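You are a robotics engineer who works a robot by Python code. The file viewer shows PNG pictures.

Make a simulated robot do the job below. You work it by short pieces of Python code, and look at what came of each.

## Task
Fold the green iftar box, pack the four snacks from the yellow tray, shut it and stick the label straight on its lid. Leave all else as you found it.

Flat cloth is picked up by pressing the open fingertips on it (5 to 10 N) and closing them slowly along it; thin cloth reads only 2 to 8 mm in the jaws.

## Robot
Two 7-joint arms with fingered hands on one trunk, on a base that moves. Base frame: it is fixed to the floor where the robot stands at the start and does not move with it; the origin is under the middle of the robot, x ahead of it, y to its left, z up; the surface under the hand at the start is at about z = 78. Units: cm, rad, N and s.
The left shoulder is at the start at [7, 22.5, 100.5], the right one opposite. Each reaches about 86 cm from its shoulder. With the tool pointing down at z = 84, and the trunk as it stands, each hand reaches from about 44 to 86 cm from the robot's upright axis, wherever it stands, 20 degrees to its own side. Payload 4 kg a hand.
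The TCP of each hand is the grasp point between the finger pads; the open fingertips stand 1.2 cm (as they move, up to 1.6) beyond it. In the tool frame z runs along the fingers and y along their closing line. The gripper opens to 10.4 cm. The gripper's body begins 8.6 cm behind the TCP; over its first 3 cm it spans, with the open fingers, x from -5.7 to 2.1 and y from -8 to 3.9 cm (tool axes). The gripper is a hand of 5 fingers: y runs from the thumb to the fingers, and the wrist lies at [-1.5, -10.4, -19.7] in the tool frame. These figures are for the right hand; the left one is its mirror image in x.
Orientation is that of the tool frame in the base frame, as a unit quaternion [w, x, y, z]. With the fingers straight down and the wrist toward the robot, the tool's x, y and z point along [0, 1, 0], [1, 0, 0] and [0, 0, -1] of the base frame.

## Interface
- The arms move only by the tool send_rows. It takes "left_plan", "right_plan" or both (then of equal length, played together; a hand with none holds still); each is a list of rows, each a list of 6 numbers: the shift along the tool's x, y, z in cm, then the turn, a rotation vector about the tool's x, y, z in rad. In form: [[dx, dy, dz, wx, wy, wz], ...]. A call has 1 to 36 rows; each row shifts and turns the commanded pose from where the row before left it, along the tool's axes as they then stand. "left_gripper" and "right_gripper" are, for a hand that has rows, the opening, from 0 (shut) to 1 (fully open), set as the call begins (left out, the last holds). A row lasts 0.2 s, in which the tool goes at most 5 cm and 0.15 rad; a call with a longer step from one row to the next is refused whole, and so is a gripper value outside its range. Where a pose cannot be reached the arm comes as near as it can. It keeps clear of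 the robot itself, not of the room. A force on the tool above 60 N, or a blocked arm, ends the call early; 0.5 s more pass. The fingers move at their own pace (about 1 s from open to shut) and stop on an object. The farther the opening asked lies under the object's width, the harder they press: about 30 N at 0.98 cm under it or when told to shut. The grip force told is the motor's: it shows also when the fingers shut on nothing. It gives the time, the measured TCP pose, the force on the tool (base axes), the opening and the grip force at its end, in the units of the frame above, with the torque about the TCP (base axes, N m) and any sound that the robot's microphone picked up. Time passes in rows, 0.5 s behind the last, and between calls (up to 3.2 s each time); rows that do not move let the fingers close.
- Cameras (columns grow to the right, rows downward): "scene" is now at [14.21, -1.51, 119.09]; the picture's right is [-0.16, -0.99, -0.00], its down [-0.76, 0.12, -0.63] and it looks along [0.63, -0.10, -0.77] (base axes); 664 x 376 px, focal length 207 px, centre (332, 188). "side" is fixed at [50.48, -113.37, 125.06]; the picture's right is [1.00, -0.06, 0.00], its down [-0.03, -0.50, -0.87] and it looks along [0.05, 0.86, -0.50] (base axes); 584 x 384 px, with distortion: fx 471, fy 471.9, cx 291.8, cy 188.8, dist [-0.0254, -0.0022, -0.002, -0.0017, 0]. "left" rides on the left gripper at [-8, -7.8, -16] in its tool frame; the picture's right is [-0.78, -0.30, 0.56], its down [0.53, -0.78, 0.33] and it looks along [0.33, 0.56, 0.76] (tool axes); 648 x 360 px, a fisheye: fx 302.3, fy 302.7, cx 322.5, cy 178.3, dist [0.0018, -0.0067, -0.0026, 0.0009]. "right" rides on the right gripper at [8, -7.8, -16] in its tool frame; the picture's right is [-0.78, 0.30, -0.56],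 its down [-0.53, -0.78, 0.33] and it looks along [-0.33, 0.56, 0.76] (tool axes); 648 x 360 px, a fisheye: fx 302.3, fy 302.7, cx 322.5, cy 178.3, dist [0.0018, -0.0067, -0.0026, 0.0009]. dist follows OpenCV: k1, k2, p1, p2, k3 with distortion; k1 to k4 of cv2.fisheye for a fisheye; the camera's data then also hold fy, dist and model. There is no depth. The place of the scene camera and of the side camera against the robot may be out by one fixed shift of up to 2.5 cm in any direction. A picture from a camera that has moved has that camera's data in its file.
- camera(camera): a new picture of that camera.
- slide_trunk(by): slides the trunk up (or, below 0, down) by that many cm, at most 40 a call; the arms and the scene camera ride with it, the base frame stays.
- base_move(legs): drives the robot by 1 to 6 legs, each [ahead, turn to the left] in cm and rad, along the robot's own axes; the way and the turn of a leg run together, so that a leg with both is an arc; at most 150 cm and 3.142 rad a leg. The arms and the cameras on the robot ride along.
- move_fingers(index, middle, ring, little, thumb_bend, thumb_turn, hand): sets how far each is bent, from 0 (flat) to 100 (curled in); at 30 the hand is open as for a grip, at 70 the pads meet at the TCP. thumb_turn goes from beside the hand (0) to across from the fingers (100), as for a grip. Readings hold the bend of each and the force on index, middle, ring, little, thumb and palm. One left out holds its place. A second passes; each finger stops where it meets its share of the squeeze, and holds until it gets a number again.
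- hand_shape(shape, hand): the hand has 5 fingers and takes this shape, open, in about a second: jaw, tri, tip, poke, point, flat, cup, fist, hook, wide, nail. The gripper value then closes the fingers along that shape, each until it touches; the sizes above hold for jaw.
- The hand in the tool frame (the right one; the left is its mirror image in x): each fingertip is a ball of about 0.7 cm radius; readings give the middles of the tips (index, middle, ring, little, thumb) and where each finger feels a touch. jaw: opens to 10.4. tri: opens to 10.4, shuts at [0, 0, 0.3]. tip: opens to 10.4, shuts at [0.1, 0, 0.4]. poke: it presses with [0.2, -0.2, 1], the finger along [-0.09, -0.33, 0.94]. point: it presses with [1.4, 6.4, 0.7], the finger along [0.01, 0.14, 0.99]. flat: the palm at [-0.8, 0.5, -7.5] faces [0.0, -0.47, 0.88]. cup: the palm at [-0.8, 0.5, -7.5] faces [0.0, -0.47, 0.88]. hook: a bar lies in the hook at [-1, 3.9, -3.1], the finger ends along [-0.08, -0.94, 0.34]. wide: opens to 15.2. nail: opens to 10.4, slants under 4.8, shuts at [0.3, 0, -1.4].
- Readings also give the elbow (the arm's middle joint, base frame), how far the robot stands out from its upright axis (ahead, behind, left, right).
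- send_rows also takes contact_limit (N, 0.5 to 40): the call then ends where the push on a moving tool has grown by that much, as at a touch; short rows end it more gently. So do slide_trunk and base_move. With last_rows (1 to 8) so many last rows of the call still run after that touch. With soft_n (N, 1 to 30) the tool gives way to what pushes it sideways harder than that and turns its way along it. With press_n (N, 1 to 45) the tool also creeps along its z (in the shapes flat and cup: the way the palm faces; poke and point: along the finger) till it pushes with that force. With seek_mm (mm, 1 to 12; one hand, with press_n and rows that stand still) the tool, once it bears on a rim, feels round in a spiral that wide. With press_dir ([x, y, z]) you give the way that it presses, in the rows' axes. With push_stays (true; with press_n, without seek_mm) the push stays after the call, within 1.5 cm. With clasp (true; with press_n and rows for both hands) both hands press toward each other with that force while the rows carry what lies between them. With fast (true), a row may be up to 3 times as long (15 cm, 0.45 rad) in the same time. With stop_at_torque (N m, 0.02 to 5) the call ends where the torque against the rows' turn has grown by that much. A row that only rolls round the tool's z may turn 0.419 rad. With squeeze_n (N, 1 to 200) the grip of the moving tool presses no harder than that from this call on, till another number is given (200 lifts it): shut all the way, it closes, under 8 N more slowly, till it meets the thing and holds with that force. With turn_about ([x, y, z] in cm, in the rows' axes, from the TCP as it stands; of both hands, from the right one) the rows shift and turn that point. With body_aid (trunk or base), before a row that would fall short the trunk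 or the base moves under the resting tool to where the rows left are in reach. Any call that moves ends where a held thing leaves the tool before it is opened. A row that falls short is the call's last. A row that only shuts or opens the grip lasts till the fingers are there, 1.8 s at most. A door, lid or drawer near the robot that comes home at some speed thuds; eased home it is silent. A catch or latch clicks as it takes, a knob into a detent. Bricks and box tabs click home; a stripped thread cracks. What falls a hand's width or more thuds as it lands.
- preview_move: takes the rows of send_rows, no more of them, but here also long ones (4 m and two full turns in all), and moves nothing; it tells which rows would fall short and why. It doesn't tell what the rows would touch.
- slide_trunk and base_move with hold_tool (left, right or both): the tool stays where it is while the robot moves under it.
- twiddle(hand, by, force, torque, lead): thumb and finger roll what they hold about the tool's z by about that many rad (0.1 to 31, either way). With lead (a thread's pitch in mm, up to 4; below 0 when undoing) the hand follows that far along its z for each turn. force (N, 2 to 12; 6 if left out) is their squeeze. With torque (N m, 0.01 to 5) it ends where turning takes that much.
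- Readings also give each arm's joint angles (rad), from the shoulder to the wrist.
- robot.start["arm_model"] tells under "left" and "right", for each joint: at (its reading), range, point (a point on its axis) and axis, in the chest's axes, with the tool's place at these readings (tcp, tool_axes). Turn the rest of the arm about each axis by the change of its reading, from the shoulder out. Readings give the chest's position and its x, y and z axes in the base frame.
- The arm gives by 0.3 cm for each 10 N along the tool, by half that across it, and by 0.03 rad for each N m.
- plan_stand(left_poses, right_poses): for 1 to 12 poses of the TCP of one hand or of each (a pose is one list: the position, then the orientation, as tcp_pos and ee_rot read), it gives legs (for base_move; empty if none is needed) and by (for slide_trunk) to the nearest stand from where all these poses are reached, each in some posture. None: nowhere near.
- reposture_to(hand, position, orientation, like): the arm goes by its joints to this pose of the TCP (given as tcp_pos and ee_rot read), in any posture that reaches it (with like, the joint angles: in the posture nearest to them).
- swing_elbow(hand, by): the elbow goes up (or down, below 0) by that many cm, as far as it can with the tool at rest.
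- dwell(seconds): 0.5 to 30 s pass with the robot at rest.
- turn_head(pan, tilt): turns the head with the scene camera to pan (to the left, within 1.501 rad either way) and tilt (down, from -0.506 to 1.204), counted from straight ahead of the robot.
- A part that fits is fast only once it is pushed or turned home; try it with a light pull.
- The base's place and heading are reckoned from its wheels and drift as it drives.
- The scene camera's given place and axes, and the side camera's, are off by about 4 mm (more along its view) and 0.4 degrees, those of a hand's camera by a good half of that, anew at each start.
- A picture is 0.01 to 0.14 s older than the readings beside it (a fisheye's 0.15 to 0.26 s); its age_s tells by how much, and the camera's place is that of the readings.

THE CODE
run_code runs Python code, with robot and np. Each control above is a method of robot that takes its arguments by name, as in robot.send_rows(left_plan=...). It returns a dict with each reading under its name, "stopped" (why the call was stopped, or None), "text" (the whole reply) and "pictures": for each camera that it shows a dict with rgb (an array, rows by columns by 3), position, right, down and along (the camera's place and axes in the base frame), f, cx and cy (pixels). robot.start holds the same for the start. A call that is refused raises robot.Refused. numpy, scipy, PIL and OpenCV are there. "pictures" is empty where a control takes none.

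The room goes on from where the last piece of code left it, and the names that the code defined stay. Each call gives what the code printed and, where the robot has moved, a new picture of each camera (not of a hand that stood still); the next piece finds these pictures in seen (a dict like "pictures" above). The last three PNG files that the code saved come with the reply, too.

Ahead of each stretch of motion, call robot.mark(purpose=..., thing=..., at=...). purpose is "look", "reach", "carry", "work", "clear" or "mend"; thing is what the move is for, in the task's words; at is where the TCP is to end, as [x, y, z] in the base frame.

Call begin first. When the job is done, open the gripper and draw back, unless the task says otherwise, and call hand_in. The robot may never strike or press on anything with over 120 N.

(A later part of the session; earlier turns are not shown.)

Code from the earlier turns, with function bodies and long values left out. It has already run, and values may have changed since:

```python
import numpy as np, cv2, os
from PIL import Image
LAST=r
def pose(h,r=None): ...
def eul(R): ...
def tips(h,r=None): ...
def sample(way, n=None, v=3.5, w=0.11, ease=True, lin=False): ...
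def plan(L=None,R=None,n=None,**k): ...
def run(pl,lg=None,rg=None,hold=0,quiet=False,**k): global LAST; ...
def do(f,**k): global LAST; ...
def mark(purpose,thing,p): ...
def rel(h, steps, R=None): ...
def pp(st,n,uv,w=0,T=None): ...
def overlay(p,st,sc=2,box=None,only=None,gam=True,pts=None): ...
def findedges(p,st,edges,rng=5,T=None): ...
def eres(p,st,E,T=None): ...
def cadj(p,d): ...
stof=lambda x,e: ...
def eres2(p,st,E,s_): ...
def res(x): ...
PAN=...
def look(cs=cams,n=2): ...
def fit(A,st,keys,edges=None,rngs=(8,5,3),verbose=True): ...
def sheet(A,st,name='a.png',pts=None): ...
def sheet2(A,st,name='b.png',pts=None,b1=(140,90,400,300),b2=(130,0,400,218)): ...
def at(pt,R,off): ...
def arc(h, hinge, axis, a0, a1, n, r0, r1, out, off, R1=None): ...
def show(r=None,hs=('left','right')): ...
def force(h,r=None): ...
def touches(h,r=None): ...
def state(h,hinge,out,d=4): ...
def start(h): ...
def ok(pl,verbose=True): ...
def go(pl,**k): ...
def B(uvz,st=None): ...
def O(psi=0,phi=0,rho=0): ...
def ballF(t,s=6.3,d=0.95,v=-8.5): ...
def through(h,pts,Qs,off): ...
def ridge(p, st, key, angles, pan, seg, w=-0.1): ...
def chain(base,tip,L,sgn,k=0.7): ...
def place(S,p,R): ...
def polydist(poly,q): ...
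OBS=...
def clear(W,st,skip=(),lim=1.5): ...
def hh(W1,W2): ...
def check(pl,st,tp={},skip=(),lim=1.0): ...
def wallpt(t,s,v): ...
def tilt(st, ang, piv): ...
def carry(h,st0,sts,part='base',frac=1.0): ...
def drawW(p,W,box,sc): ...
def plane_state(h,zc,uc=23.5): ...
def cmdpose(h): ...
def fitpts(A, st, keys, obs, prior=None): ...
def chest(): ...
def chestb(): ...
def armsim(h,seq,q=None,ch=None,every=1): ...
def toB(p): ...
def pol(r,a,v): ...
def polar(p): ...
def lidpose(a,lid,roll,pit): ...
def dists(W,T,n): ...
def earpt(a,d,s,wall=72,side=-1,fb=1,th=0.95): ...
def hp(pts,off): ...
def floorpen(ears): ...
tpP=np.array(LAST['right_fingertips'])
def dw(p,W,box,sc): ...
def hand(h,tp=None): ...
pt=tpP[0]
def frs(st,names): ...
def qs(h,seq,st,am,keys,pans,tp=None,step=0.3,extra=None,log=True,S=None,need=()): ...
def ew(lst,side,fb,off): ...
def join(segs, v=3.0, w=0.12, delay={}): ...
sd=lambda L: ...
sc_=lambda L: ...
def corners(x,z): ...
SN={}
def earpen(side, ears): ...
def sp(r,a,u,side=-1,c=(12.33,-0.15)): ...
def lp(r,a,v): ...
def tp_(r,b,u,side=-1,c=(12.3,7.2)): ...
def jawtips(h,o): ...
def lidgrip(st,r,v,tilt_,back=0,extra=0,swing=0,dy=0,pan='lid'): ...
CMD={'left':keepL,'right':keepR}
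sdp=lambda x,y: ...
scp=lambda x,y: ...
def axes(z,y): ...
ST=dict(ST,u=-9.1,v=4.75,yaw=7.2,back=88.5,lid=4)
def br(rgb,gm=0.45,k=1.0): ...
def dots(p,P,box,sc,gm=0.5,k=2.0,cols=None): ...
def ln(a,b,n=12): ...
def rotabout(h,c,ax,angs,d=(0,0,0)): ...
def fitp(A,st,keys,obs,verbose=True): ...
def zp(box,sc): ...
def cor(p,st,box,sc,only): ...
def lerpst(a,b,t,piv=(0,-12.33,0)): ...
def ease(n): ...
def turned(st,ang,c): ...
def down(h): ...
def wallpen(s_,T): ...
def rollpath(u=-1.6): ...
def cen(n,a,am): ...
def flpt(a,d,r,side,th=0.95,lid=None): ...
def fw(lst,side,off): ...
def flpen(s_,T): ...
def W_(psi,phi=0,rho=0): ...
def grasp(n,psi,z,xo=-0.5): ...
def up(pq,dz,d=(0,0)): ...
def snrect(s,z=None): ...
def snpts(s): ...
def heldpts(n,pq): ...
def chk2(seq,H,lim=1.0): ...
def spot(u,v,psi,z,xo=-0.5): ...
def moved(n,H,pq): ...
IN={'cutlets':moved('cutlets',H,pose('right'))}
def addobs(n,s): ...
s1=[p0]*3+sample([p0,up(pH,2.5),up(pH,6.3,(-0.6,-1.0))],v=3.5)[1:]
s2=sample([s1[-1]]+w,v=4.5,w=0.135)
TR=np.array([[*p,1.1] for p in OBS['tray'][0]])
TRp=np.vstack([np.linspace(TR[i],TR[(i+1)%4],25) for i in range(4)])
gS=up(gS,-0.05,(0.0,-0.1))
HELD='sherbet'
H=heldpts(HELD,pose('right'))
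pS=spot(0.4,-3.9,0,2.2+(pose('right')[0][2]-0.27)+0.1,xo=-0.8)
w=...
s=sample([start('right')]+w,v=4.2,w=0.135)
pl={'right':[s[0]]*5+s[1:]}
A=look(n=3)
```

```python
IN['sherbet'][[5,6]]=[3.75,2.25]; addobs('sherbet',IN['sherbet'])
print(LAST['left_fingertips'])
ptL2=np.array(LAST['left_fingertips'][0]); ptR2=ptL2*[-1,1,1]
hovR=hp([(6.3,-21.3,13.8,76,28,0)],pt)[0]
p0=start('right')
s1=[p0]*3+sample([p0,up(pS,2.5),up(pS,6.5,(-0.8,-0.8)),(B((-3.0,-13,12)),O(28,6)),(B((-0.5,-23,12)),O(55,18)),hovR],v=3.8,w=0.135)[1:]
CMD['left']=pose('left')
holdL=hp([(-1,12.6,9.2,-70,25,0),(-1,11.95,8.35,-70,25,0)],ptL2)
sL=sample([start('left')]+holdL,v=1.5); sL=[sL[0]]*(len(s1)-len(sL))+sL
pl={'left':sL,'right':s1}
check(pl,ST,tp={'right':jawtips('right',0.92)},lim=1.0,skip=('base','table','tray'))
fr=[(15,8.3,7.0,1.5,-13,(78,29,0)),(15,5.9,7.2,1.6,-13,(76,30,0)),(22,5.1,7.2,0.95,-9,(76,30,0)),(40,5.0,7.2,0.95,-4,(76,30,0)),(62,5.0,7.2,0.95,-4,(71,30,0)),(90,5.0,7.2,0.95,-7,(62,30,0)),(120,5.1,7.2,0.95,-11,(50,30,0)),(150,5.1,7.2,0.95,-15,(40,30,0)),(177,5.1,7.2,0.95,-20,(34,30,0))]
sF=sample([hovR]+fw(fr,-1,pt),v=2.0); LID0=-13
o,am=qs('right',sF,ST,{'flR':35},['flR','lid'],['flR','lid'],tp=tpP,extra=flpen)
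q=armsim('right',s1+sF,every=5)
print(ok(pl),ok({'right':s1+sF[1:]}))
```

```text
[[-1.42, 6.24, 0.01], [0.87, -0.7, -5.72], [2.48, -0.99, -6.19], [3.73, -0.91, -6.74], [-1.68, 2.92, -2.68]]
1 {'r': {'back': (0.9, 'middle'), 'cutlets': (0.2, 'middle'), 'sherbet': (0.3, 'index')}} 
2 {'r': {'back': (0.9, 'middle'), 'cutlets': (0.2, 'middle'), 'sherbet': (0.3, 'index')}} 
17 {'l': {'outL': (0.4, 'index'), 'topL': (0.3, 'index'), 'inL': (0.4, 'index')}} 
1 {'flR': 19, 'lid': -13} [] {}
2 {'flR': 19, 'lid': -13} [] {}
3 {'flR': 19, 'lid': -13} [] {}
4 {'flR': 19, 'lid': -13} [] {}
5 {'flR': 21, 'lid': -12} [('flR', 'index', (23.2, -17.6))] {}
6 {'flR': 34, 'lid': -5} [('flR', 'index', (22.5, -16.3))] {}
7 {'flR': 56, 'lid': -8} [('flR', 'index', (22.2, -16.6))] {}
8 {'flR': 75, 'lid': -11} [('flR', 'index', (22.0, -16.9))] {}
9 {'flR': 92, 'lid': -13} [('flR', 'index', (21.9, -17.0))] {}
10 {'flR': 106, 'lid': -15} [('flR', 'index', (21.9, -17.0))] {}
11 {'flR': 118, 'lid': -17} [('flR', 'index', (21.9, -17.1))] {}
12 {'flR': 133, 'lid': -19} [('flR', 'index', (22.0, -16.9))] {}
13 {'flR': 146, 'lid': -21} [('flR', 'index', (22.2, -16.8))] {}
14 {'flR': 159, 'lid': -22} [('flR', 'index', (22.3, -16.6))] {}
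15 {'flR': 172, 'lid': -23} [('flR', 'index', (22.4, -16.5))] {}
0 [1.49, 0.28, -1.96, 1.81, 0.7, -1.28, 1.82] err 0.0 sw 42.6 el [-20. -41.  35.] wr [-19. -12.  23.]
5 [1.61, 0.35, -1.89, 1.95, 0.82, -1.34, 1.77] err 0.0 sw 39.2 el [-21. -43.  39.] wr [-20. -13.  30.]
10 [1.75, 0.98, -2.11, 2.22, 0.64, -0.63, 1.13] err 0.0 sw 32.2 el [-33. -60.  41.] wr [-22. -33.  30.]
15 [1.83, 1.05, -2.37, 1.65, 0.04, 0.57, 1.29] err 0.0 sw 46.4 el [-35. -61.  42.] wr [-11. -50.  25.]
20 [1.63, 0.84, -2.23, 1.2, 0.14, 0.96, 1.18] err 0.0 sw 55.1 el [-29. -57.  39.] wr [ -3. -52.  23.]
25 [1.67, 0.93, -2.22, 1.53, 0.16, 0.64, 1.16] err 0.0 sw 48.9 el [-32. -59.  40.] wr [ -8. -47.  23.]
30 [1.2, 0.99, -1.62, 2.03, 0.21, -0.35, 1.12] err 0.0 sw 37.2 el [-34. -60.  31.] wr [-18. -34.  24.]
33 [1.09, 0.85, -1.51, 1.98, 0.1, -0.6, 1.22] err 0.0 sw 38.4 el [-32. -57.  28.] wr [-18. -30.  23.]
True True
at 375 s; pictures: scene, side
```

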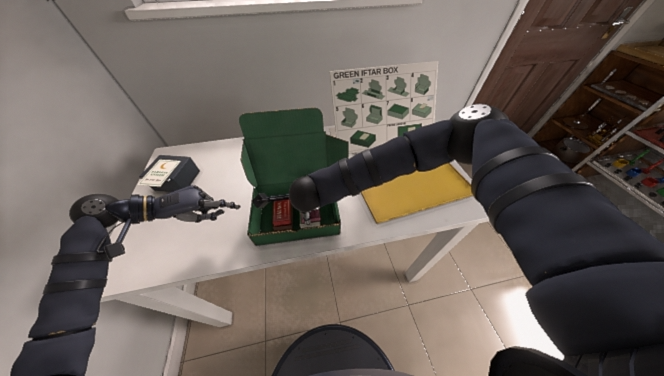

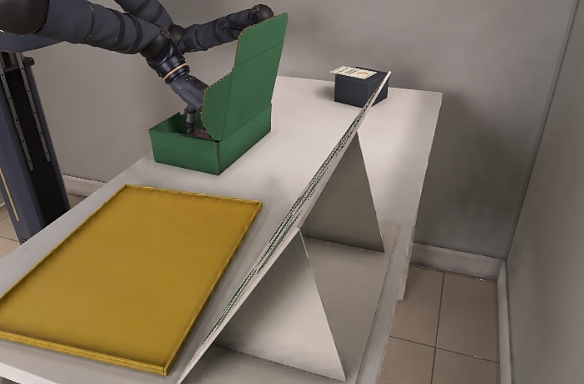

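```python
mark('reach',"lid's right flap",hovR[0])
r=go(pl,rg=0.92)
keep=dict(CMD); r=do('hand_shape',shape='point',hand='right'); CMD.update(keep)
mark('work','green box',CMD['left'][0])
r=run(rel('left',[(0,0,0)]*2),press_n=14,press_dir=down('left'),push_stays=True); show(hs=['right'])
print(toB(tips('left')[0]),{i:toB(t).round(2).tolist() for i,t in touches('left').items()},toB(tips('right')[0]))
A=look(n=3); sheet(A,ST)
```

```text
t: 380.7
left p [-10.21  10.14   5.63] eul [-70.7  25.5   0.1] F [-1.2  0.2  0.1] w 9.6 ff [0.0, 0.1, 0.0, 0.1, 0.0, 0.1] q [0.2, 0.55, -0.01, 1.7, 1.54, -1.36, -1.1] el [-45.  29.  11.]
   tips [[-9.7, 4.35, 8.3], [-10.42, 13.34, 10.5], [-9.05, 14.31, 10.8], [-7.93, 14.88, 11.33], [-11.31, 8.18, 9.3]] touch {}
right p [ -2.55 -34.67  10.68] eul [75.6 27.9 -0.1] F [0.2 0.1 0.1] w 9.48 ff [0.0, 0.0, 0.1, 0.0, 0.1, 0.0] q [0.75, 0.88, -0.71, 1.33, 2.13, -1.16, -1.33] el [-36. -58.  23.]
   tips [[-1.93, -29.77, 12.82], [-0.32, -30.07, 12.88], [1.36, -30.64, 13.25], [2.6, -32.03, 14.84], [-3.72, -39.36, 7.84]] touch {}
t: 383.2
left p [-10.24  10.41   4.68] eul [-70.5  25.9   0.1] F [0.  0.9 2.2] w 0.01 ff [5.1, 0.0, 0.0, 0.0, 0.0, 0.0] q [0.19, 0.54, -0.01, 1.67, 1.55, -1.36, -1.14] el [-45.  29.  11.]
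   tips [[-9.66, 4.39, 7.69], [-10.47, 13.65, 9.52], [-9.11, 14.62, 9.82], [-7.98, 15.2, 10.35], [-11.34, 8.47, 8.37]] touch {0: [-9.6, 4.41, 7.14]}
t: 383.2
right p [ -2.56 -34.65  10.69] eul [75.5 27.8 -0.1] F [ 0.3 -0.2  0.1] w 9.62 ff [0.1, 0.2, 0.0, 0.0, 0.0, 0.1] q [0.75, 0.88, -0.71, 1.33, 2.13, -1.16, -1.33] el [-36. -58.  23.]
   tips [[-2.53, -28.87, 13.64], [-2.45, -38.07, 15.44], [-1.14, -38.93, 15.68], [0.04, -39.38, 16.11], [-3.9, -32.77, 14.56]] touch {}
[-0.95404452 11.89380618  7.68568029] {0: [-0.9, 11.92, 7.14]} [  6.44205556 -21.31141858  13.64406869]
at 383 s; pictures: scene, right, left, side, a.png
```

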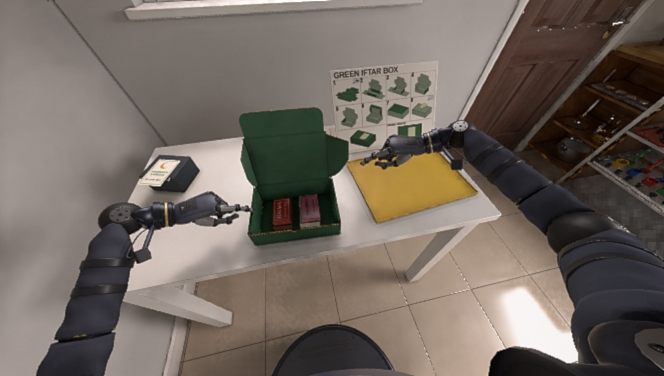

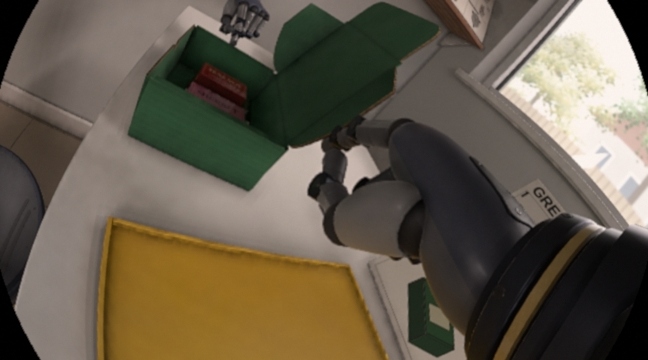

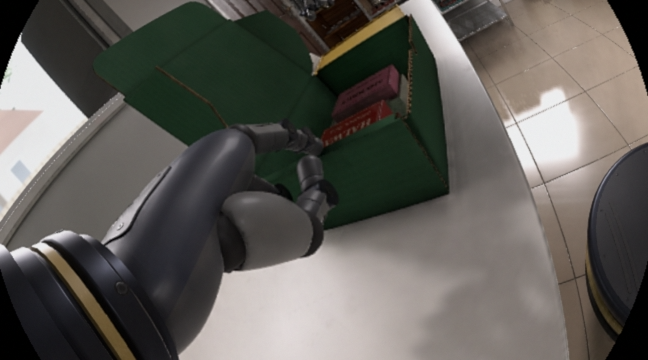

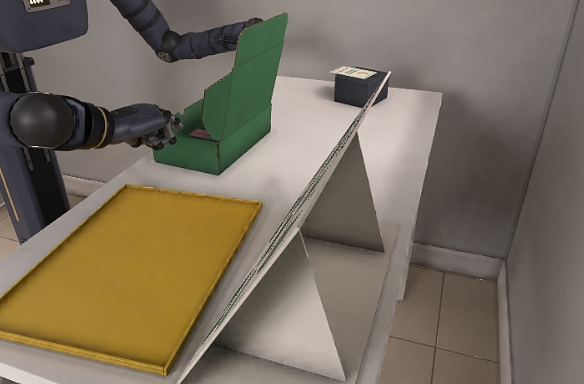

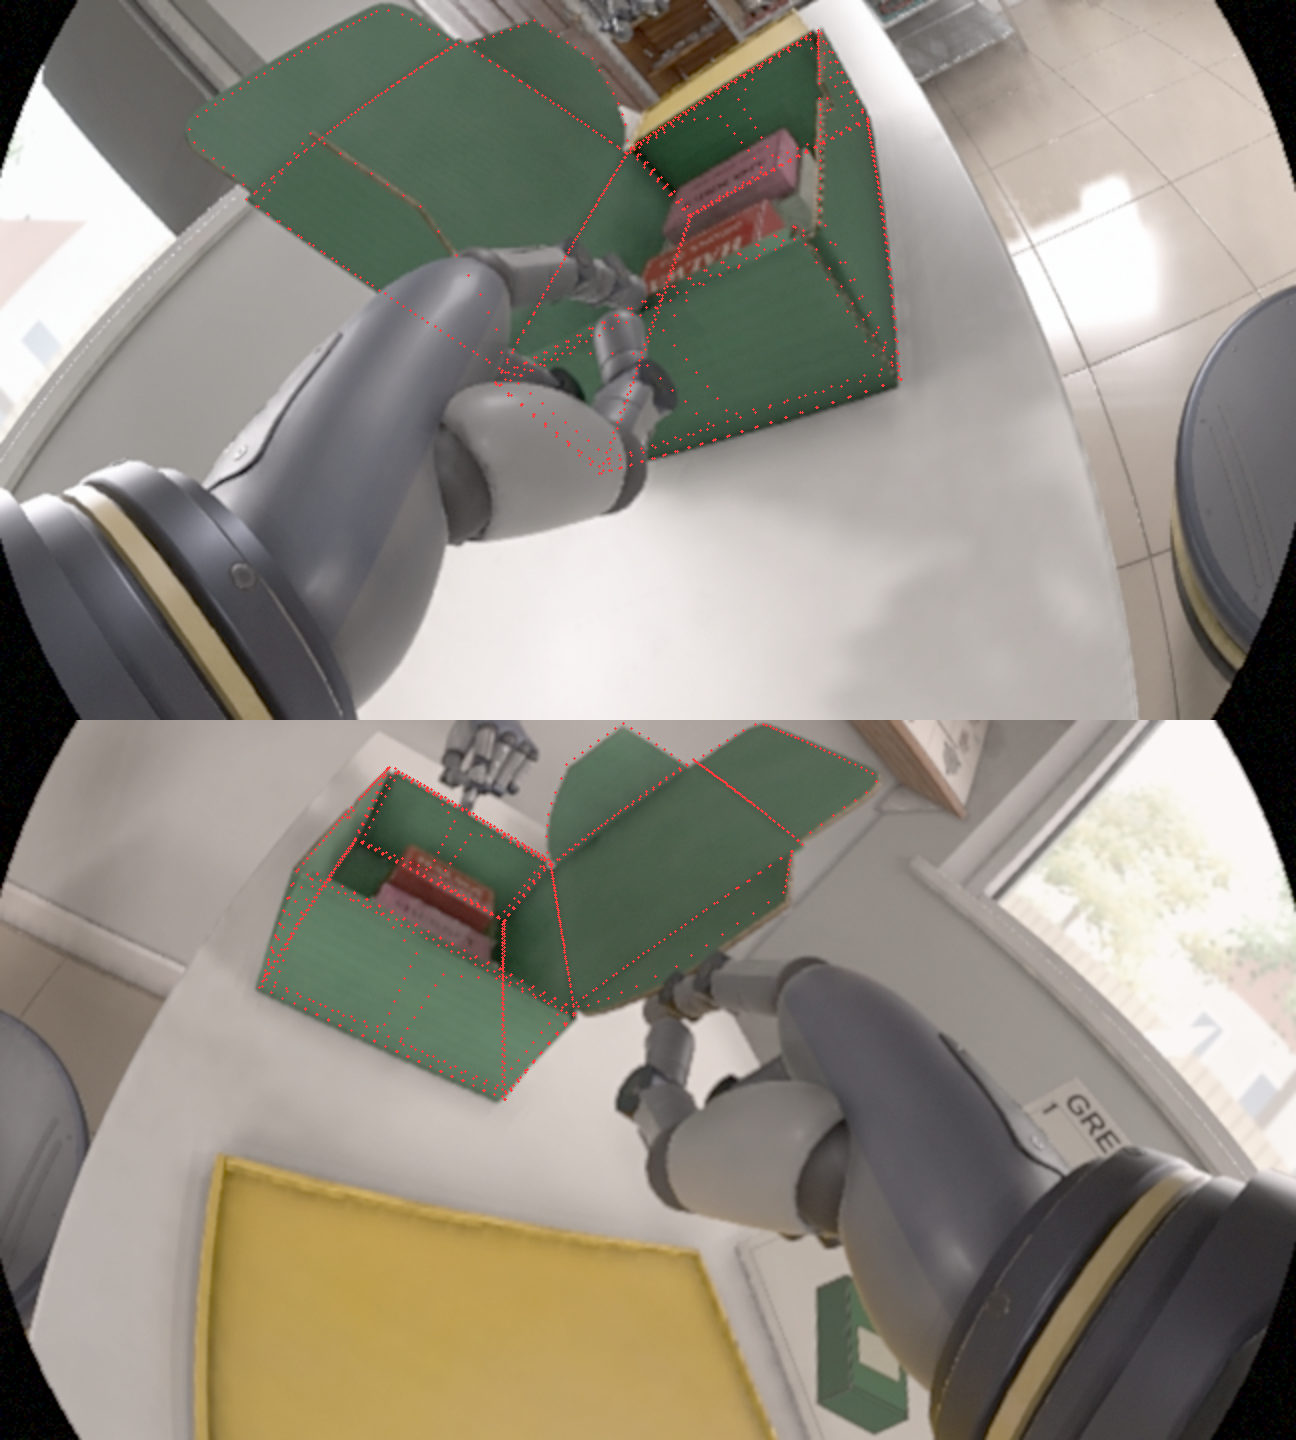

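```python
print(PAN)
A=look()
sheet(A,ST); sheet2(A,ST)
show()
```

```text
{'base': (None, None, [(np.float64(-7.956569999999999), np.float64(-12.334199999999997)), (np.float64(-7.956569999999999), np.float64(12.334199999999997)), (np.float64(7.956569999999999), np.float64(12.334199999999997)), (np.float64(7.956569999999999), np.float64(-12.334199999999997))]), 'front': ('base', ((np.float64(-7.956569999999999), np.float64(0.0)), (0, 1)), [(np.float64(-7.956569999999999), np.float64(12.081449999999998)), (np.float64(-15.235769999999999), np.float64(12.081449999999998)), (np.float64(-15.235769999999999), np.float64(1.1121)), (np.float64(-14.4573), np.float64(0.8088)), (np.float64(-14.153999999999998), np.float64(0.0)), (np.float64(-14.4573), np.float64(-0.8088)), (np.float64(-15.235769999999999), np.float64(-1.1121)), (np.float64(-15.235769999999999), np.float64(-12.081449999999998)), (np.float64(-7.956569999999999), np.float64(-12.081449999999998))]), 'back': ('base', ((np.float64(7.956569999999999), np.float64(0.0)), (0, -1)), [(np.float64(7.956569999999999), np.float64(12.081449999999998)), (np.float64(15.266099999999998), np.float64(12.081449999999998)), (np.float64(15.266099999999998), np.float64(-12.081449999999998)), (np.float64(7.956569999999999), np.float64(-12.081449999999998))]), 'lid': ('back', ((np.float64(15.266099999999998), np.float64(0.0)), (0, -1)), [(np.float64(15.266099999999998), np.float64(11.272649999999999)), (np.float64(30.6333), np.float64(11.272649999999999)), (np.float64(30.6333), np.float64(-11.272649999999999)), (np.float64(15.266099999999998), np.float64(-11.272649999999999))]), 'tuck': ('lid', ((np.float64(30.6333), np.float64(0.0)), (0, -1)), [(np.float64(30.6333), np.float64(10.716599999999998)), (np.float64(35.5872), np.float64(10.312199999999999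)), (np.float64(36.5982), np.float64(9.806699999999998)), (np.float64(37.0026), np.float64(8.795699999999998)), (np.float64(37.0026), np.float64(-8.795699999999998)), (np.float64(36.5982), np.float64(-9.806699999999998)), (np.float64(35.5872), np.float64(-10.312199999999999)), (np.float64(30.6333), np.float64(-10.716599999999998))]), 'eFL': ('front', ((np.float64(0.0), np.float64(12.081449999999998)), (1, 0)), [(np.float64(-8.189099999999998), np.float64(12.081449999999998)), (np.float64(-8.189099999999998), np.float64(19.15845)), (np.float64(-8.4924), np.float64(19.46175)), (np.float64(-13.345199999999998), np.float64(19.46175)), (np.float64(-14.659499999999998), np.float64(16.9848)), (np.float64(-15.013349999999997), np.float64(12.081449999999998))]), 'eBL': ('back', ((np.float64(0.0), np.float64(12.081449999999998)), (1, 0)), [(np.float64(8.189099999999998), np.float64(12.081449999999998)), (np.float64(8.189099999999998), np.float64(19.15845)), (np.float64(8.4924), np.float64(19.46175)), (np.float64(13.345199999999998), np.float64(19.46175)), (np.float64(14.659499999999998), np.float64(16.9848)), (np.float64(15.013349999999997), np.float64(12.081449999999998))]), 'outL': ('base', ((np.float64(0.0), np.float64(12.334199999999997)), (1, 0)), [(np.float64(7.956569999999999), np.float64(12.334199999999997)), (np.float64(7.956569999999999), np.float64(19.663949999999996)), (np.float64(-7.956569999999999), np.float64(19.663949999999996)), (np.float64(-7.956569999999999), np.float64(12.334199999999997))]), 'topL': ('outL', ((np.float64(0.0), np.float64(19.663949999999996)), (1, 0)), [(np.float64(7.5825), np.float64(19.663949999999996)), (np.float64(7.552169999999999), np.float64(20.422199999999997)), (np.float64(-7.552169999999999), np.float64(20.422199999999997)), (np.float64(-7.5825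), np.float64(19.663949999999996))]), 'inL': ('topL', ((np.float64(0.0), np.float64(20.422199999999997)), (1, 0)), [(np.float64(7.552169999999999), np.float64(20.422199999999997)), (np.float64(7.2791999999999994), np.float64(27.448649999999997)), (np.float64(-7.2791999999999994), np.float64(27.448649999999997)), (np.float64(-7.552169999999999), np.float64(20.422199999999997))]), 'flL': ('lid', ((np.float64(0.0), np.float64(11.272649999999999)), (1, 0)), [(np.float64(15.417749999999998), np.float64(11.272649999999999)), (np.float64(15.771599999999998), np.float64(12.4353)), (np.float64(16.580399999999997), np.float64(13.648499999999999)), (np.float64(17.9958), np.float64(15.063899999999999)), (np.float64(19.714499999999997), np.float64(16.2771)), (np.float64(21.938699999999997), np.float64(17.56107)), (np.float64(27.701399999999996), np.float64(17.54085)), (np.float64(29.9256), np.float64(11.272649999999999))]), 'eFR': ('front', ((np.float64(0.0), np.float64(-12.081449999999998)), (-1, 0)), [(np.float64(-8.189099999999998), np.float64(-12.081449999999998)), (np.float64(-8.189099999999998), np.float64(-19.15845)), (np.float64(-8.4924), np.float64(-19.46175)), (np.float64(-13.345199999999998), np.float64(-19.46175)), (np.float64(-14.659499999999998), np.float64(-16.9848)), (np.float64(-15.013349999999997), np.float64(-12.081449999999998))]), 'eBR': ('back', ((np.float64(0.0), np.float64(-12.081449999999998)), (-1, 0)), [(np.float64(8.189099999999998), np.float64(-12.081449999999998)), (np.float64(8.189099999999998), np.float64(-19.15845)), (np.float64(8.4924), np.float64(-19.46175)), (np.float64(13.345199999999998), np.float64(-19.46175)), (np.float64(14.659499999999998), np.float64(-16.9848)), (np.float64(15.013349999999997), np.float64(-12.081449999999998))]), 'outR': ('base',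 ((np.float64(0.0), np.float64(-12.334199999999997)), (-1, 0)), [(np.float64(7.956569999999999), np.float64(-12.334199999999997)), (np.float64(7.956569999999999), np.float64(-19.663949999999996)), (np.float64(-7.956569999999999), np.float64(-19.663949999999996)), (np.float64(-7.956569999999999), np.float64(-12.334199999999997))]), 'topR': ('outR', ((np.float64(0.0), np.float64(-19.663949999999996)), (-1, 0)), [(np.float64(7.5825), np.float64(-19.663949999999996)), (np.float64(7.552169999999999), np.float64(-20.422199999999997)), (np.float64(-7.552169999999999), np.float64(-20.422199999999997)), (np.float64(-7.5825), np.float64(-19.663949999999996))]), 'inR': ('topR', ((np.float64(0.0), np.float64(-20.422199999999997)), (-1, 0)), [(np.float64(7.552169999999999), np.float64(-20.422199999999997)), (np.float64(7.2791999999999994), np.float64(-27.448649999999997)), (np.float64(-7.2791999999999994), np.float64(-27.448649999999997)), (np.float64(-7.552169999999999), np.float64(-20.422199999999997))]), 'flR': ('lid', ((np.float64(0.0), np.float64(-11.272649999999999)), (-1, 0)), [(np.float64(15.417749999999998), np.float64(-11.272649999999999)), (np.float64(15.771599999999998), np.float64(-12.4353)), (np.float64(16.580399999999997), np.float64(-13.648499999999999)), (np.float64(17.9958), np.float64(-15.063899999999999)), (np.float64(19.714499999999997), np.float64(-16.2771)), (np.float64(21.938699999999997), np.float64(-17.56107)), (np.float64(27.701399999999996), np.float64(-17.54085)), (np.float64(29.9256), np.float64(-11.272649999999999))])}
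t: 383.2
left p [-10.24  10.41   4.68] eul [-70.5  25.9   0.1] F [0.  0.9 2.2] w 0.01 ff [5.1, 0.0, 0.0, 0.0, 0.0, 0.0] q [0.19, 0.54, -0.01, 1.67, 1.55, -1.36, -1.14] el [-45.  29.  11.]
   tips [[-9.66, 4.39, 7.69], [-10.47, 13.65, 9.52], [-9.11, 14.62, 9.82], [-7.98, 15.2, 10.35], [-11.34, 8.47, 8.37]] touch {0: [-9.6, 4.41, 7.14]}
right p [ -2.56 -34.65  10.69] eul [75.5 27.8 -0.1] F [ 0.3 -0.2  0.1] w 9.62 ff [0.1, 0.2, 0.0, 0.0, 0.0, 0.1] q [0.75, 0.88, -0.71, 1.33, 2.13, -1.16, -1.33] el [-36. -58.  23.]
   tips [[-2.53, -28.87, 13.64], [-2.45, -38.07, 15.44], [-1.14, -38.93, 15.68], [0.04, -39.38, 16.11], [-3.9, -32.77, 14.56]] touch {}
at 383 s; pictures: a.png, b.png
```

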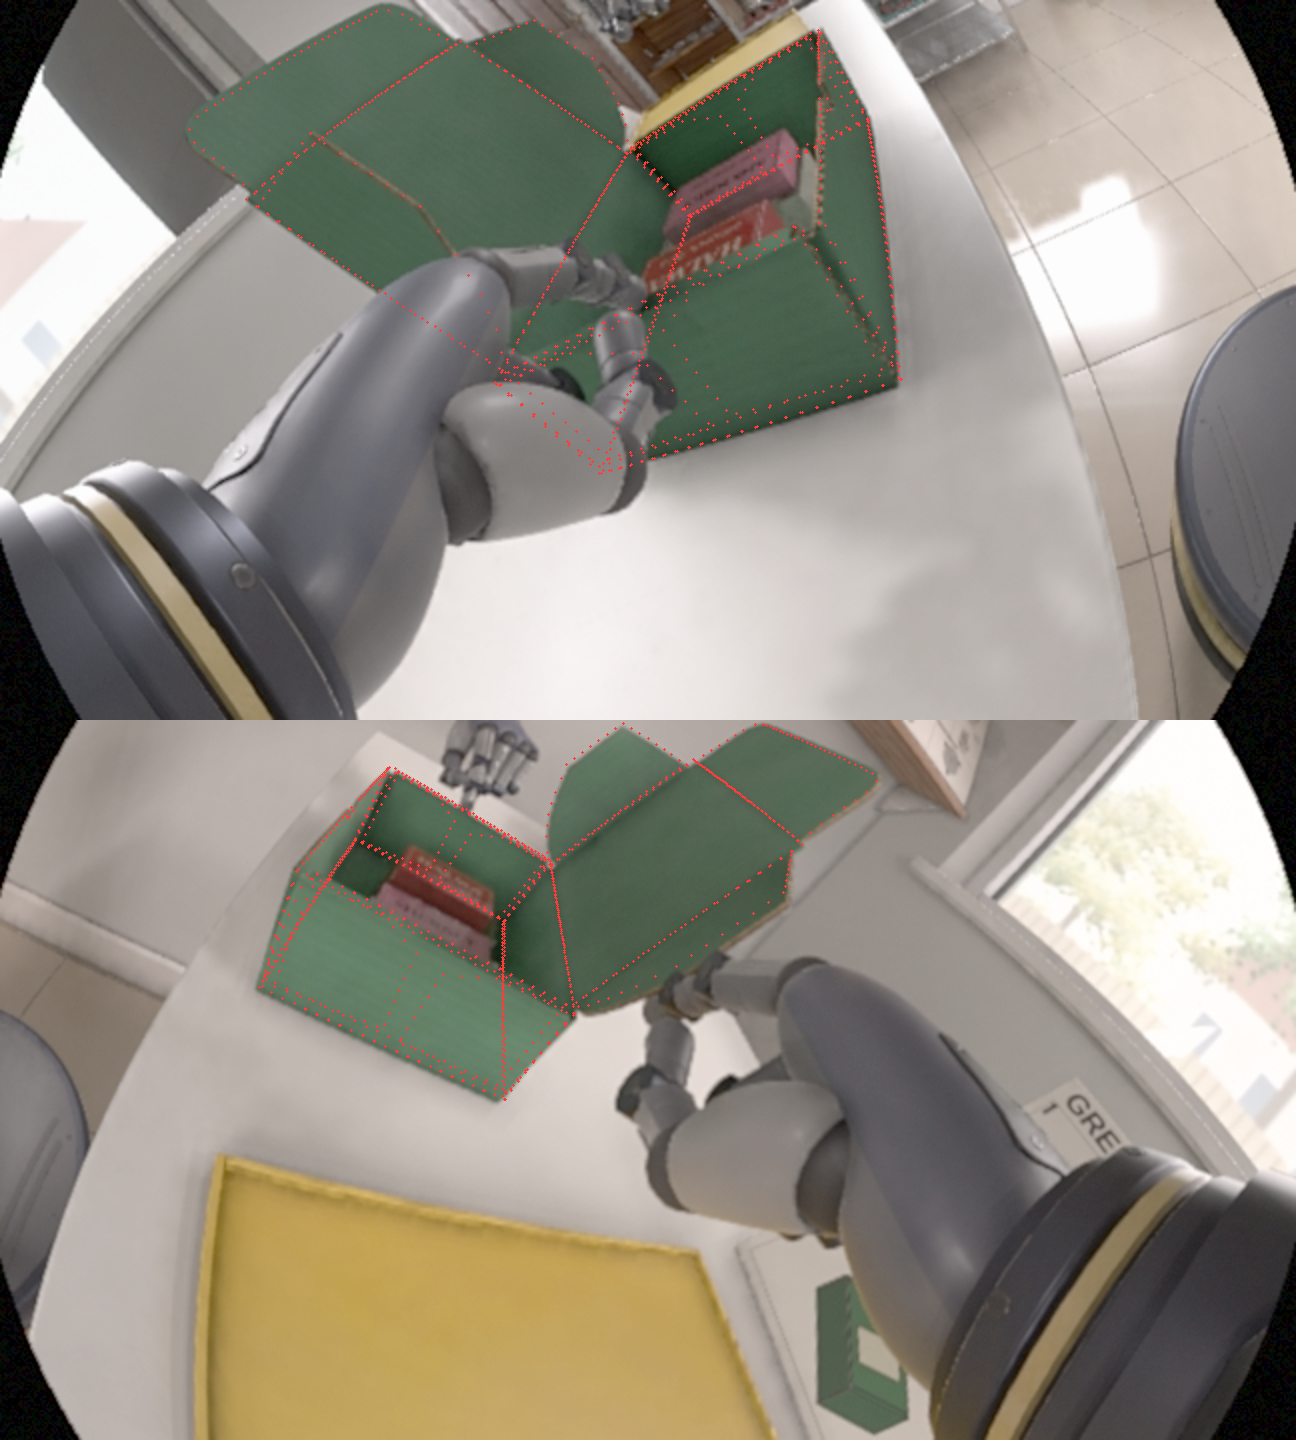

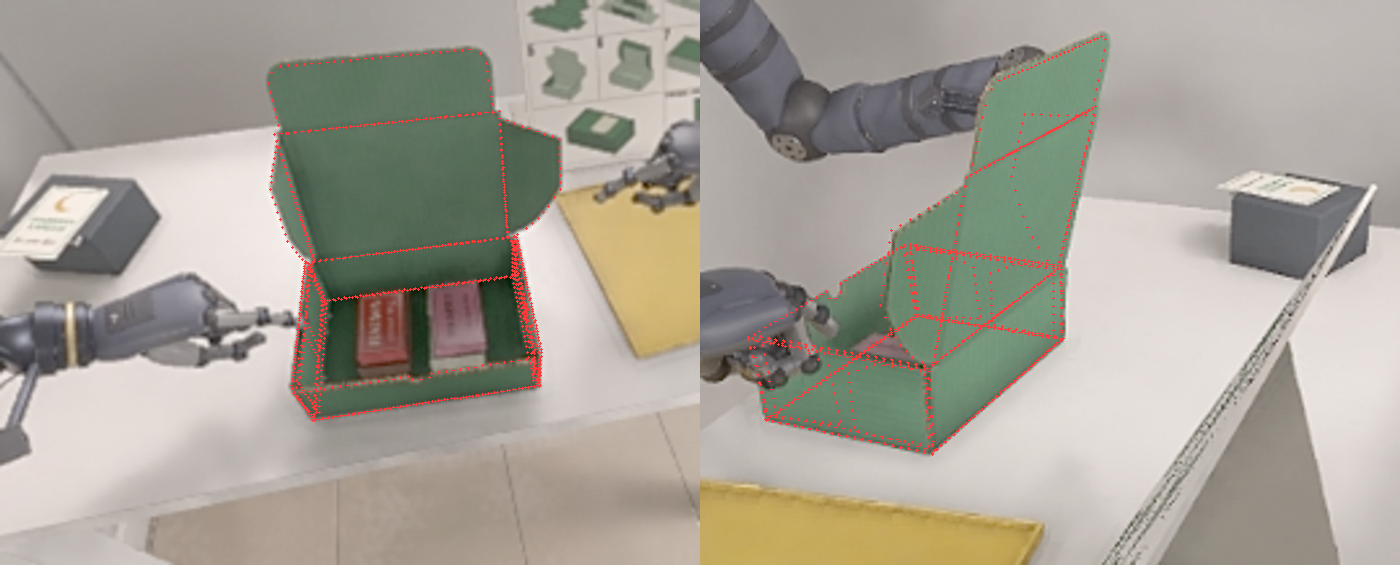

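```python
r=robot.camera(camera='scene'); print(r['text'][:1500])
print(LAST['text'])
sF=sample([hovR]+fw(fr,-1,pt),v=2.0)
for p,R in sF: print(toB(p+R@pt).round(2),eul(R).round(1))
```

```text
taken
t: 383.2
left_tcp_pos: [44.43, 2.42, 83.08]
left_ee_rot: [0.224, 0.973, -0.05, -0.011]
left_force: [0.7, 1.8, 4.6]
left_mean force: [0.42, 0.81, 2.15]
left_still pressing with: 14
left_ft_torque: [-0.34, 0.08, -0.04]
left_gripper_width: 0.01
left_finger_force: 0.0
left_shape: point
left_bend: [26.0, 100.0, 100.0, 100.0, 98.0, 87.0]
left_finger forces: [5.1, 0.0, 0.0, 0.0, 0.0, 0.0]
left_fingertips: [[-1.46, 6.59, -0.14], [0.87, -0.7, -5.72], [2.48, -0.99, -6.19], [3.73, -0.91, -6.74], [-1.68, 2.92, -2.68]]
left_touch: [[-1.4, 6.35, 0.35], -, -, -, -]
left_joint angles: [0.192, 0.541, -0.009, 1.672, 1.552, -1.356, -1.136]
left_elbow: [20.68, 33.89, 89.55]
right_tcp_pos: [32.07, -41.58, 89.09]
right_ee_rot: [0.083, 0.331, 0.913, 0.226]
right_force: [-0.5, 0.5, 0.4]
right_mean force: [0.19, -0.3, 0.14]
right_ft_torque: [0.0, 0.02, 0.02]
right_gripper_width: 9.62
right_finger_force: 0.0
right_shape: point
right_bend: [29.0, 100.0, 100.0, 100.0, 99.0, 87.0]
right_finger forces: [0.1, 0.2, 0.0, 0.0, 0.0, 0.1]
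right_fingertips: [[1.41, 6.33, 0.0], [-0.97, -0.69, -5.73], [-2.46, -1.02, -6.18], [-3.71, -0.95, -6.62], [1.76, 3.12, -2.73]]
right_joint angles: [0.749, 0.88, -0.712, 1.328, 2.133, -1.161, -1.33]
right_elbow: [-8.35, -48.16, 101.85]
left joints allow a turn about the tool's z of: [2.443, -2.618]
trunk travel left (down, up): [-66.4, 27.6]
robot x, y, heading: [-9.34, 4.87, -0.442]
stands out: [62.4, 27.0, 46.1, 54.7]
chest position: [-9.17, 4.39, 116.85]
chest axes: [[0.903, -0.4296, 0.0003], [0.4296, 0.903, 0.0], [-0.0003, 0.0002, 1.0]]
head pan, tilt: [-0.161, 0.883]
[  6.3 -21.3  13.8] [75.5 28.   0. ]
[  7.54 -20.99  13.95] [76.2 28.3  0. ]
[  8.67 -20.36  14.07] [76.9 28.7  0. ]
[  9.41 -19.39  14.14] [77.3 29.1 -0. ]
[  9.96 -17.65  14.12] [75.8 29.8 -0. ]
[  8.86 -16.48  14.38] [75.5 30.   0. ]
[  6.98 -15.85  14.55] [75.5 30.   0. ]
[  5.46 -14.94  14.67] [72.5 30.   0. ]
[  4.61 -13.53  14.86] [67. 30.  0.]
[  4.44 -11.91  15.07] [60.6 30.   0. ]
[  4.76 -10.53  15.21] [54.5 30.   0. ]
[ 5.21 -9.26 15.26] [48.6 30.   0. ]
[ 6.24 -7.99 15.15] [43.3 30.   0. ]
[ 7.43 -7.12 14.95] [38.8 30.   0. ]
[ 8.64 -6.55 14.63] [36. 30.  0.]
[ 9.88 -6.23 14.25] [33.5 30.   0. ]
at 383 s; pictures: none, as the robot has not moved
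```

```python
W=fw(fr,-1,pt)
mark('work','right flap of the lid of the green iftar box',W[-1][0])
pl=plan(R=W[:6],v=2.0)
r=go(pl)
show()
A=look()
sheet(A,dict(ST,flR=90,lid=-5)); sheet2(A,dict(ST,flR=90,lid=-5))
```

```text
t: 385.5
right p [ -5.98 -25.16  11.92] eul [61.1 29.9 -0.1] F [-0.2 -1.7  0.1] w 0.0 ff [2.1, 0.0, 0.0, 0.0, 0.0, 0.1] q [0.67, 0.98, -0.85, 1.81, 1.84, -0.59, -0.81] el [-39. -60.  24.]
   tips [[-4.66, -19.75, 15.04], [-6.81, -28.65, 16.55], [-5.75, -29.81, 16.78], [-4.74, -30.59, 17.25], [-6.88, -23.13, 15.84]] touch {0: [-4.65, -18.84, 14.84]}
t: 385.5
left p [-10.19  10.31   4.55] eul [-70.5  27.4  -0.2] F [-0.6  0.6 14.8] w 0.01 ff [15.0, 0.1, 0.1, 0.0, 0.0, 0.0] q [0.19, 0.53, -0.0, 1.65, 1.57, -1.35, -1.16] el [-45.  28.  11.]
   tips [[-9.57, 4.33, 7.68], [-10.44, 13.67, 9.3], [-9.08, 14.65, 9.58], [-7.96, 15.24, 10.1], [-11.31, 8.47, 8.28]] touch {0: [-9.6, 4.3, 7.35]}
right p [ -5.98 -25.16  11.92] eul [61.1 29.9 -0.1] F [-0.2 -1.7  0.1] w 0.0 ff [2.1, 0.0, 0.0, 0.0, 0.0, 0.1] q [0.67, 0.98, -0.85, 1.81, 1.84, -0.59, -0.81] el [-39. -60.  24.]
   tips [[-4.66, -19.75, 15.04], [-6.81, -28.65, 16.55], [-5.75, -29.81, 16.78], [-4.74, -30.59, 17.25], [-6.88, -23.13, 15.84]] touch {0: [-4.65, -18.84, 14.84]}
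at 386 s; pictures: scene, right, side, a.png, b.png
```

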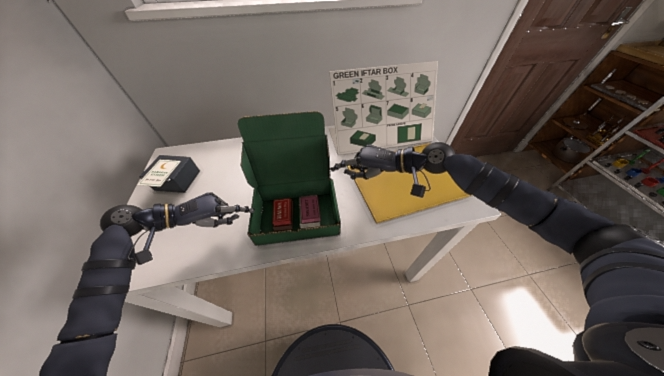

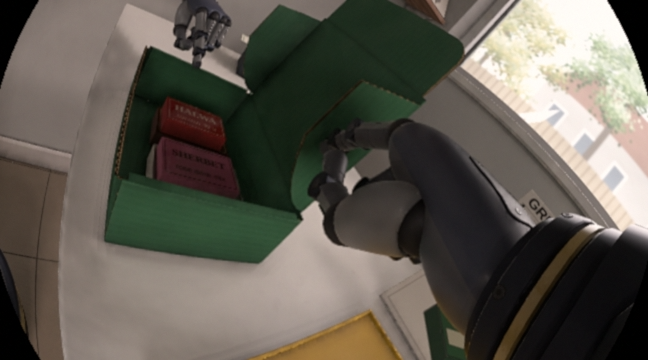

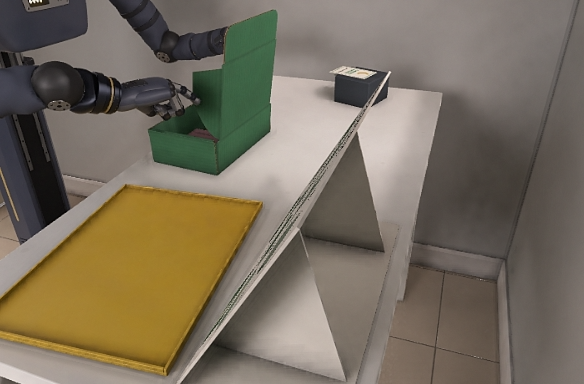

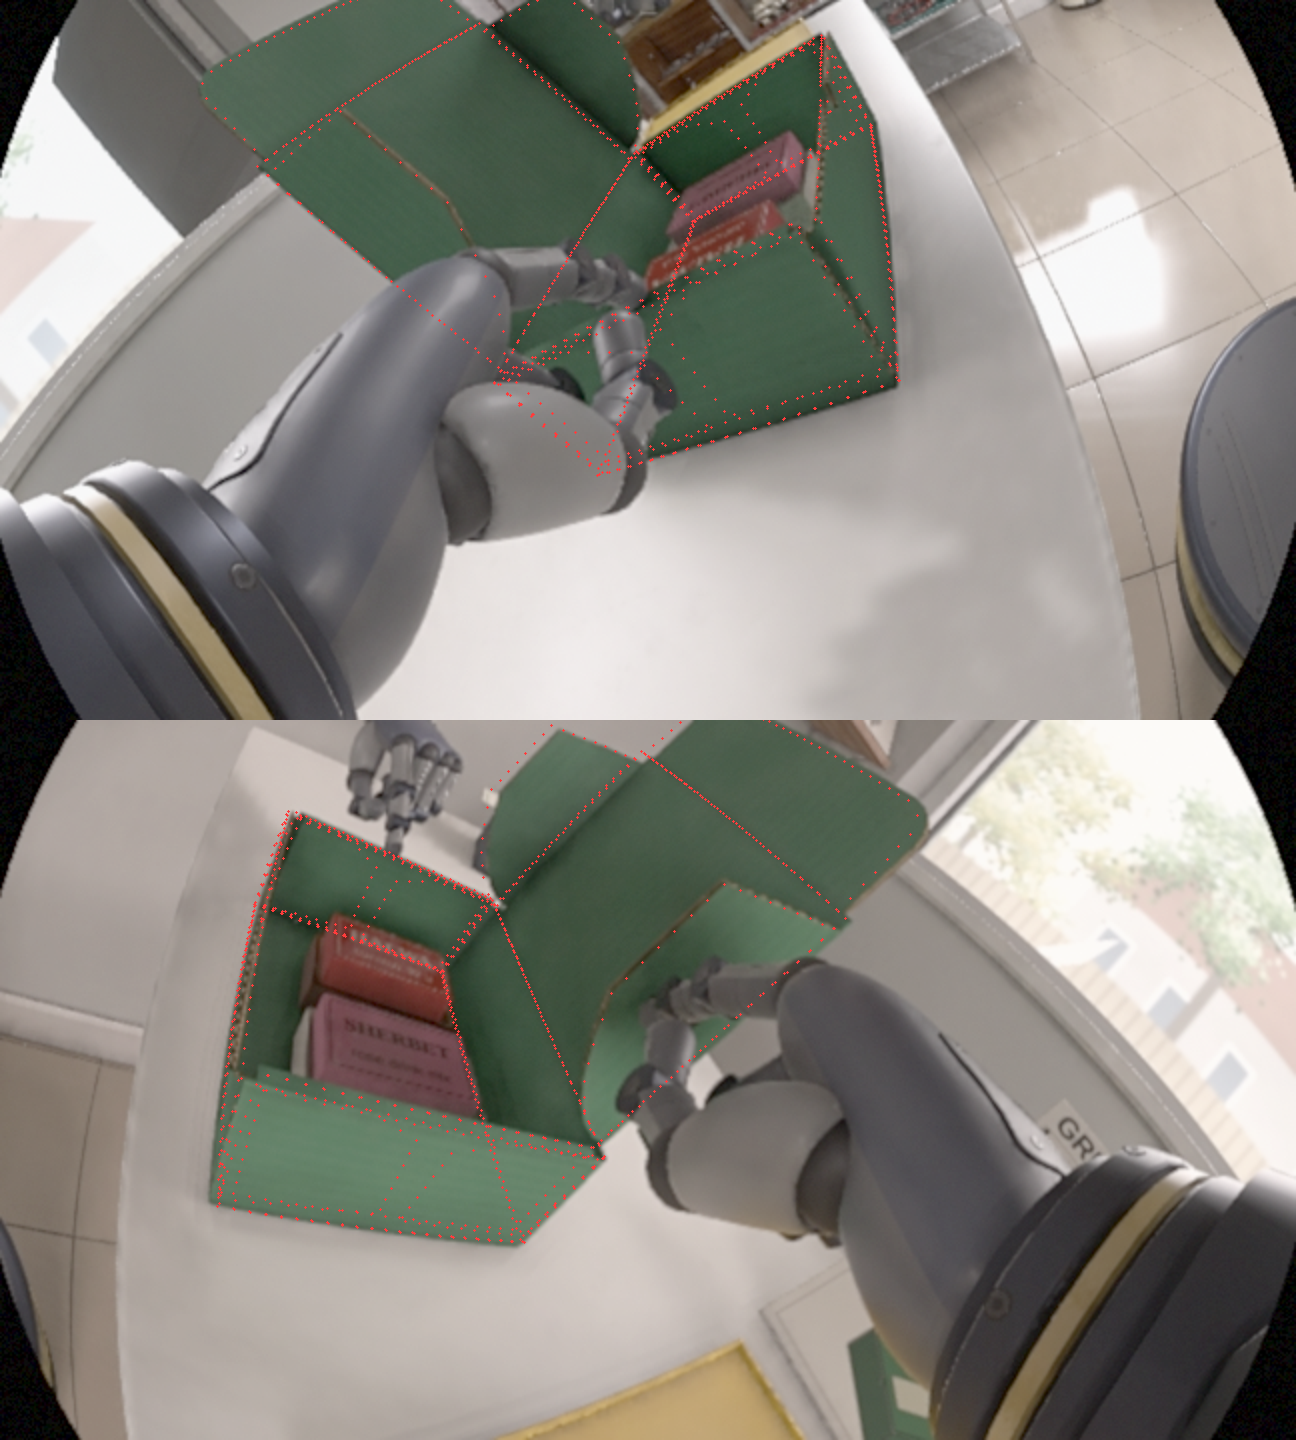

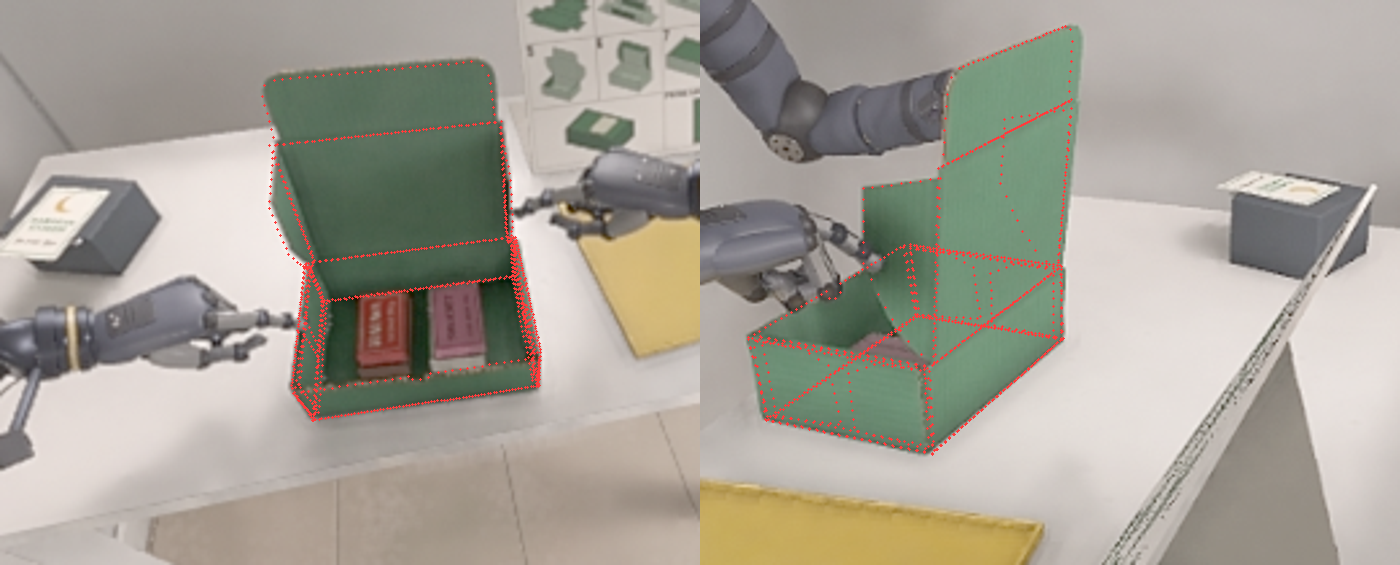

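```python
pl=plan(R=W[6:],v=2.0)
r=go(pl,hold=2)
show()
A=look()
s_=dict(ST,flR=174,lid=-17)
sheet(A,s_); sheet2(A,s_)
```

```text
t: 387.6
right p [ -2.73 -17.8   11.03] eul [33.7 30.4 -0.4] F [-2.  -0.5  1. ] w 9.57 ff [2.0, 0.1, 0.0, 0.1, 0.0, 0.0] q [0.52, 0.65, -0.76, 1.98, 0.42, -0.74, 0.43] el [-38. -52.  16.]
   tips [[1.0, -13.48, 14.3], [-5.12, -20.52, 15.63], [-4.72, -22.04, 15.86], [-4.19, -23.19, 16.35], [-2.64, -15.58, 14.95]] touch {0: [1.81, -13.46, 14.2]}
t: 387.6
left p [-10.23  10.1    4.74] eul [-70.5  27.4  -0.2] F [ 0.6 -0.8 15.3] w 9.6 ff [14.8, 0.0, 0.0, 0.0, 0.0, 0.0] q [0.19, 0.53, -0.0, 1.66, 1.57, -1.35, -1.15] el [-45.  29.  11.]
   tips [[-9.71, 4.42, 7.61], [-10.48, 13.46, 9.49], [-9.11, 14.45, 9.77], [-8.0, 15.04, 10.29], [-11.34, 8.26, 8.47]] touch {0: [-9.68, 4.36, 7.17]}
right p [ -2.73 -17.8   11.03] eul [33.7 30.4 -0.4] F [-2.  -0.5  1. ] w 9.57 ff [2.0, 0.1, 0.0, 0.1, 0.0, 0.0] q [0.52, 0.65, -0.76, 1.98, 0.42, -0.74, 0.43] el [-38. -52.  16.]
   tips [[1.0, -13.48, 14.3], [-5.12, -20.52, 15.63], [-4.72, -22.04, 15.86], [-4.19, -23.19, 16.35], [-2.64, -15.58, 14.95]] touch {0: [1.81, -13.46, 14.2]}
at 388 s; pictures: scene, right, left, side, a.png, b.png
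```

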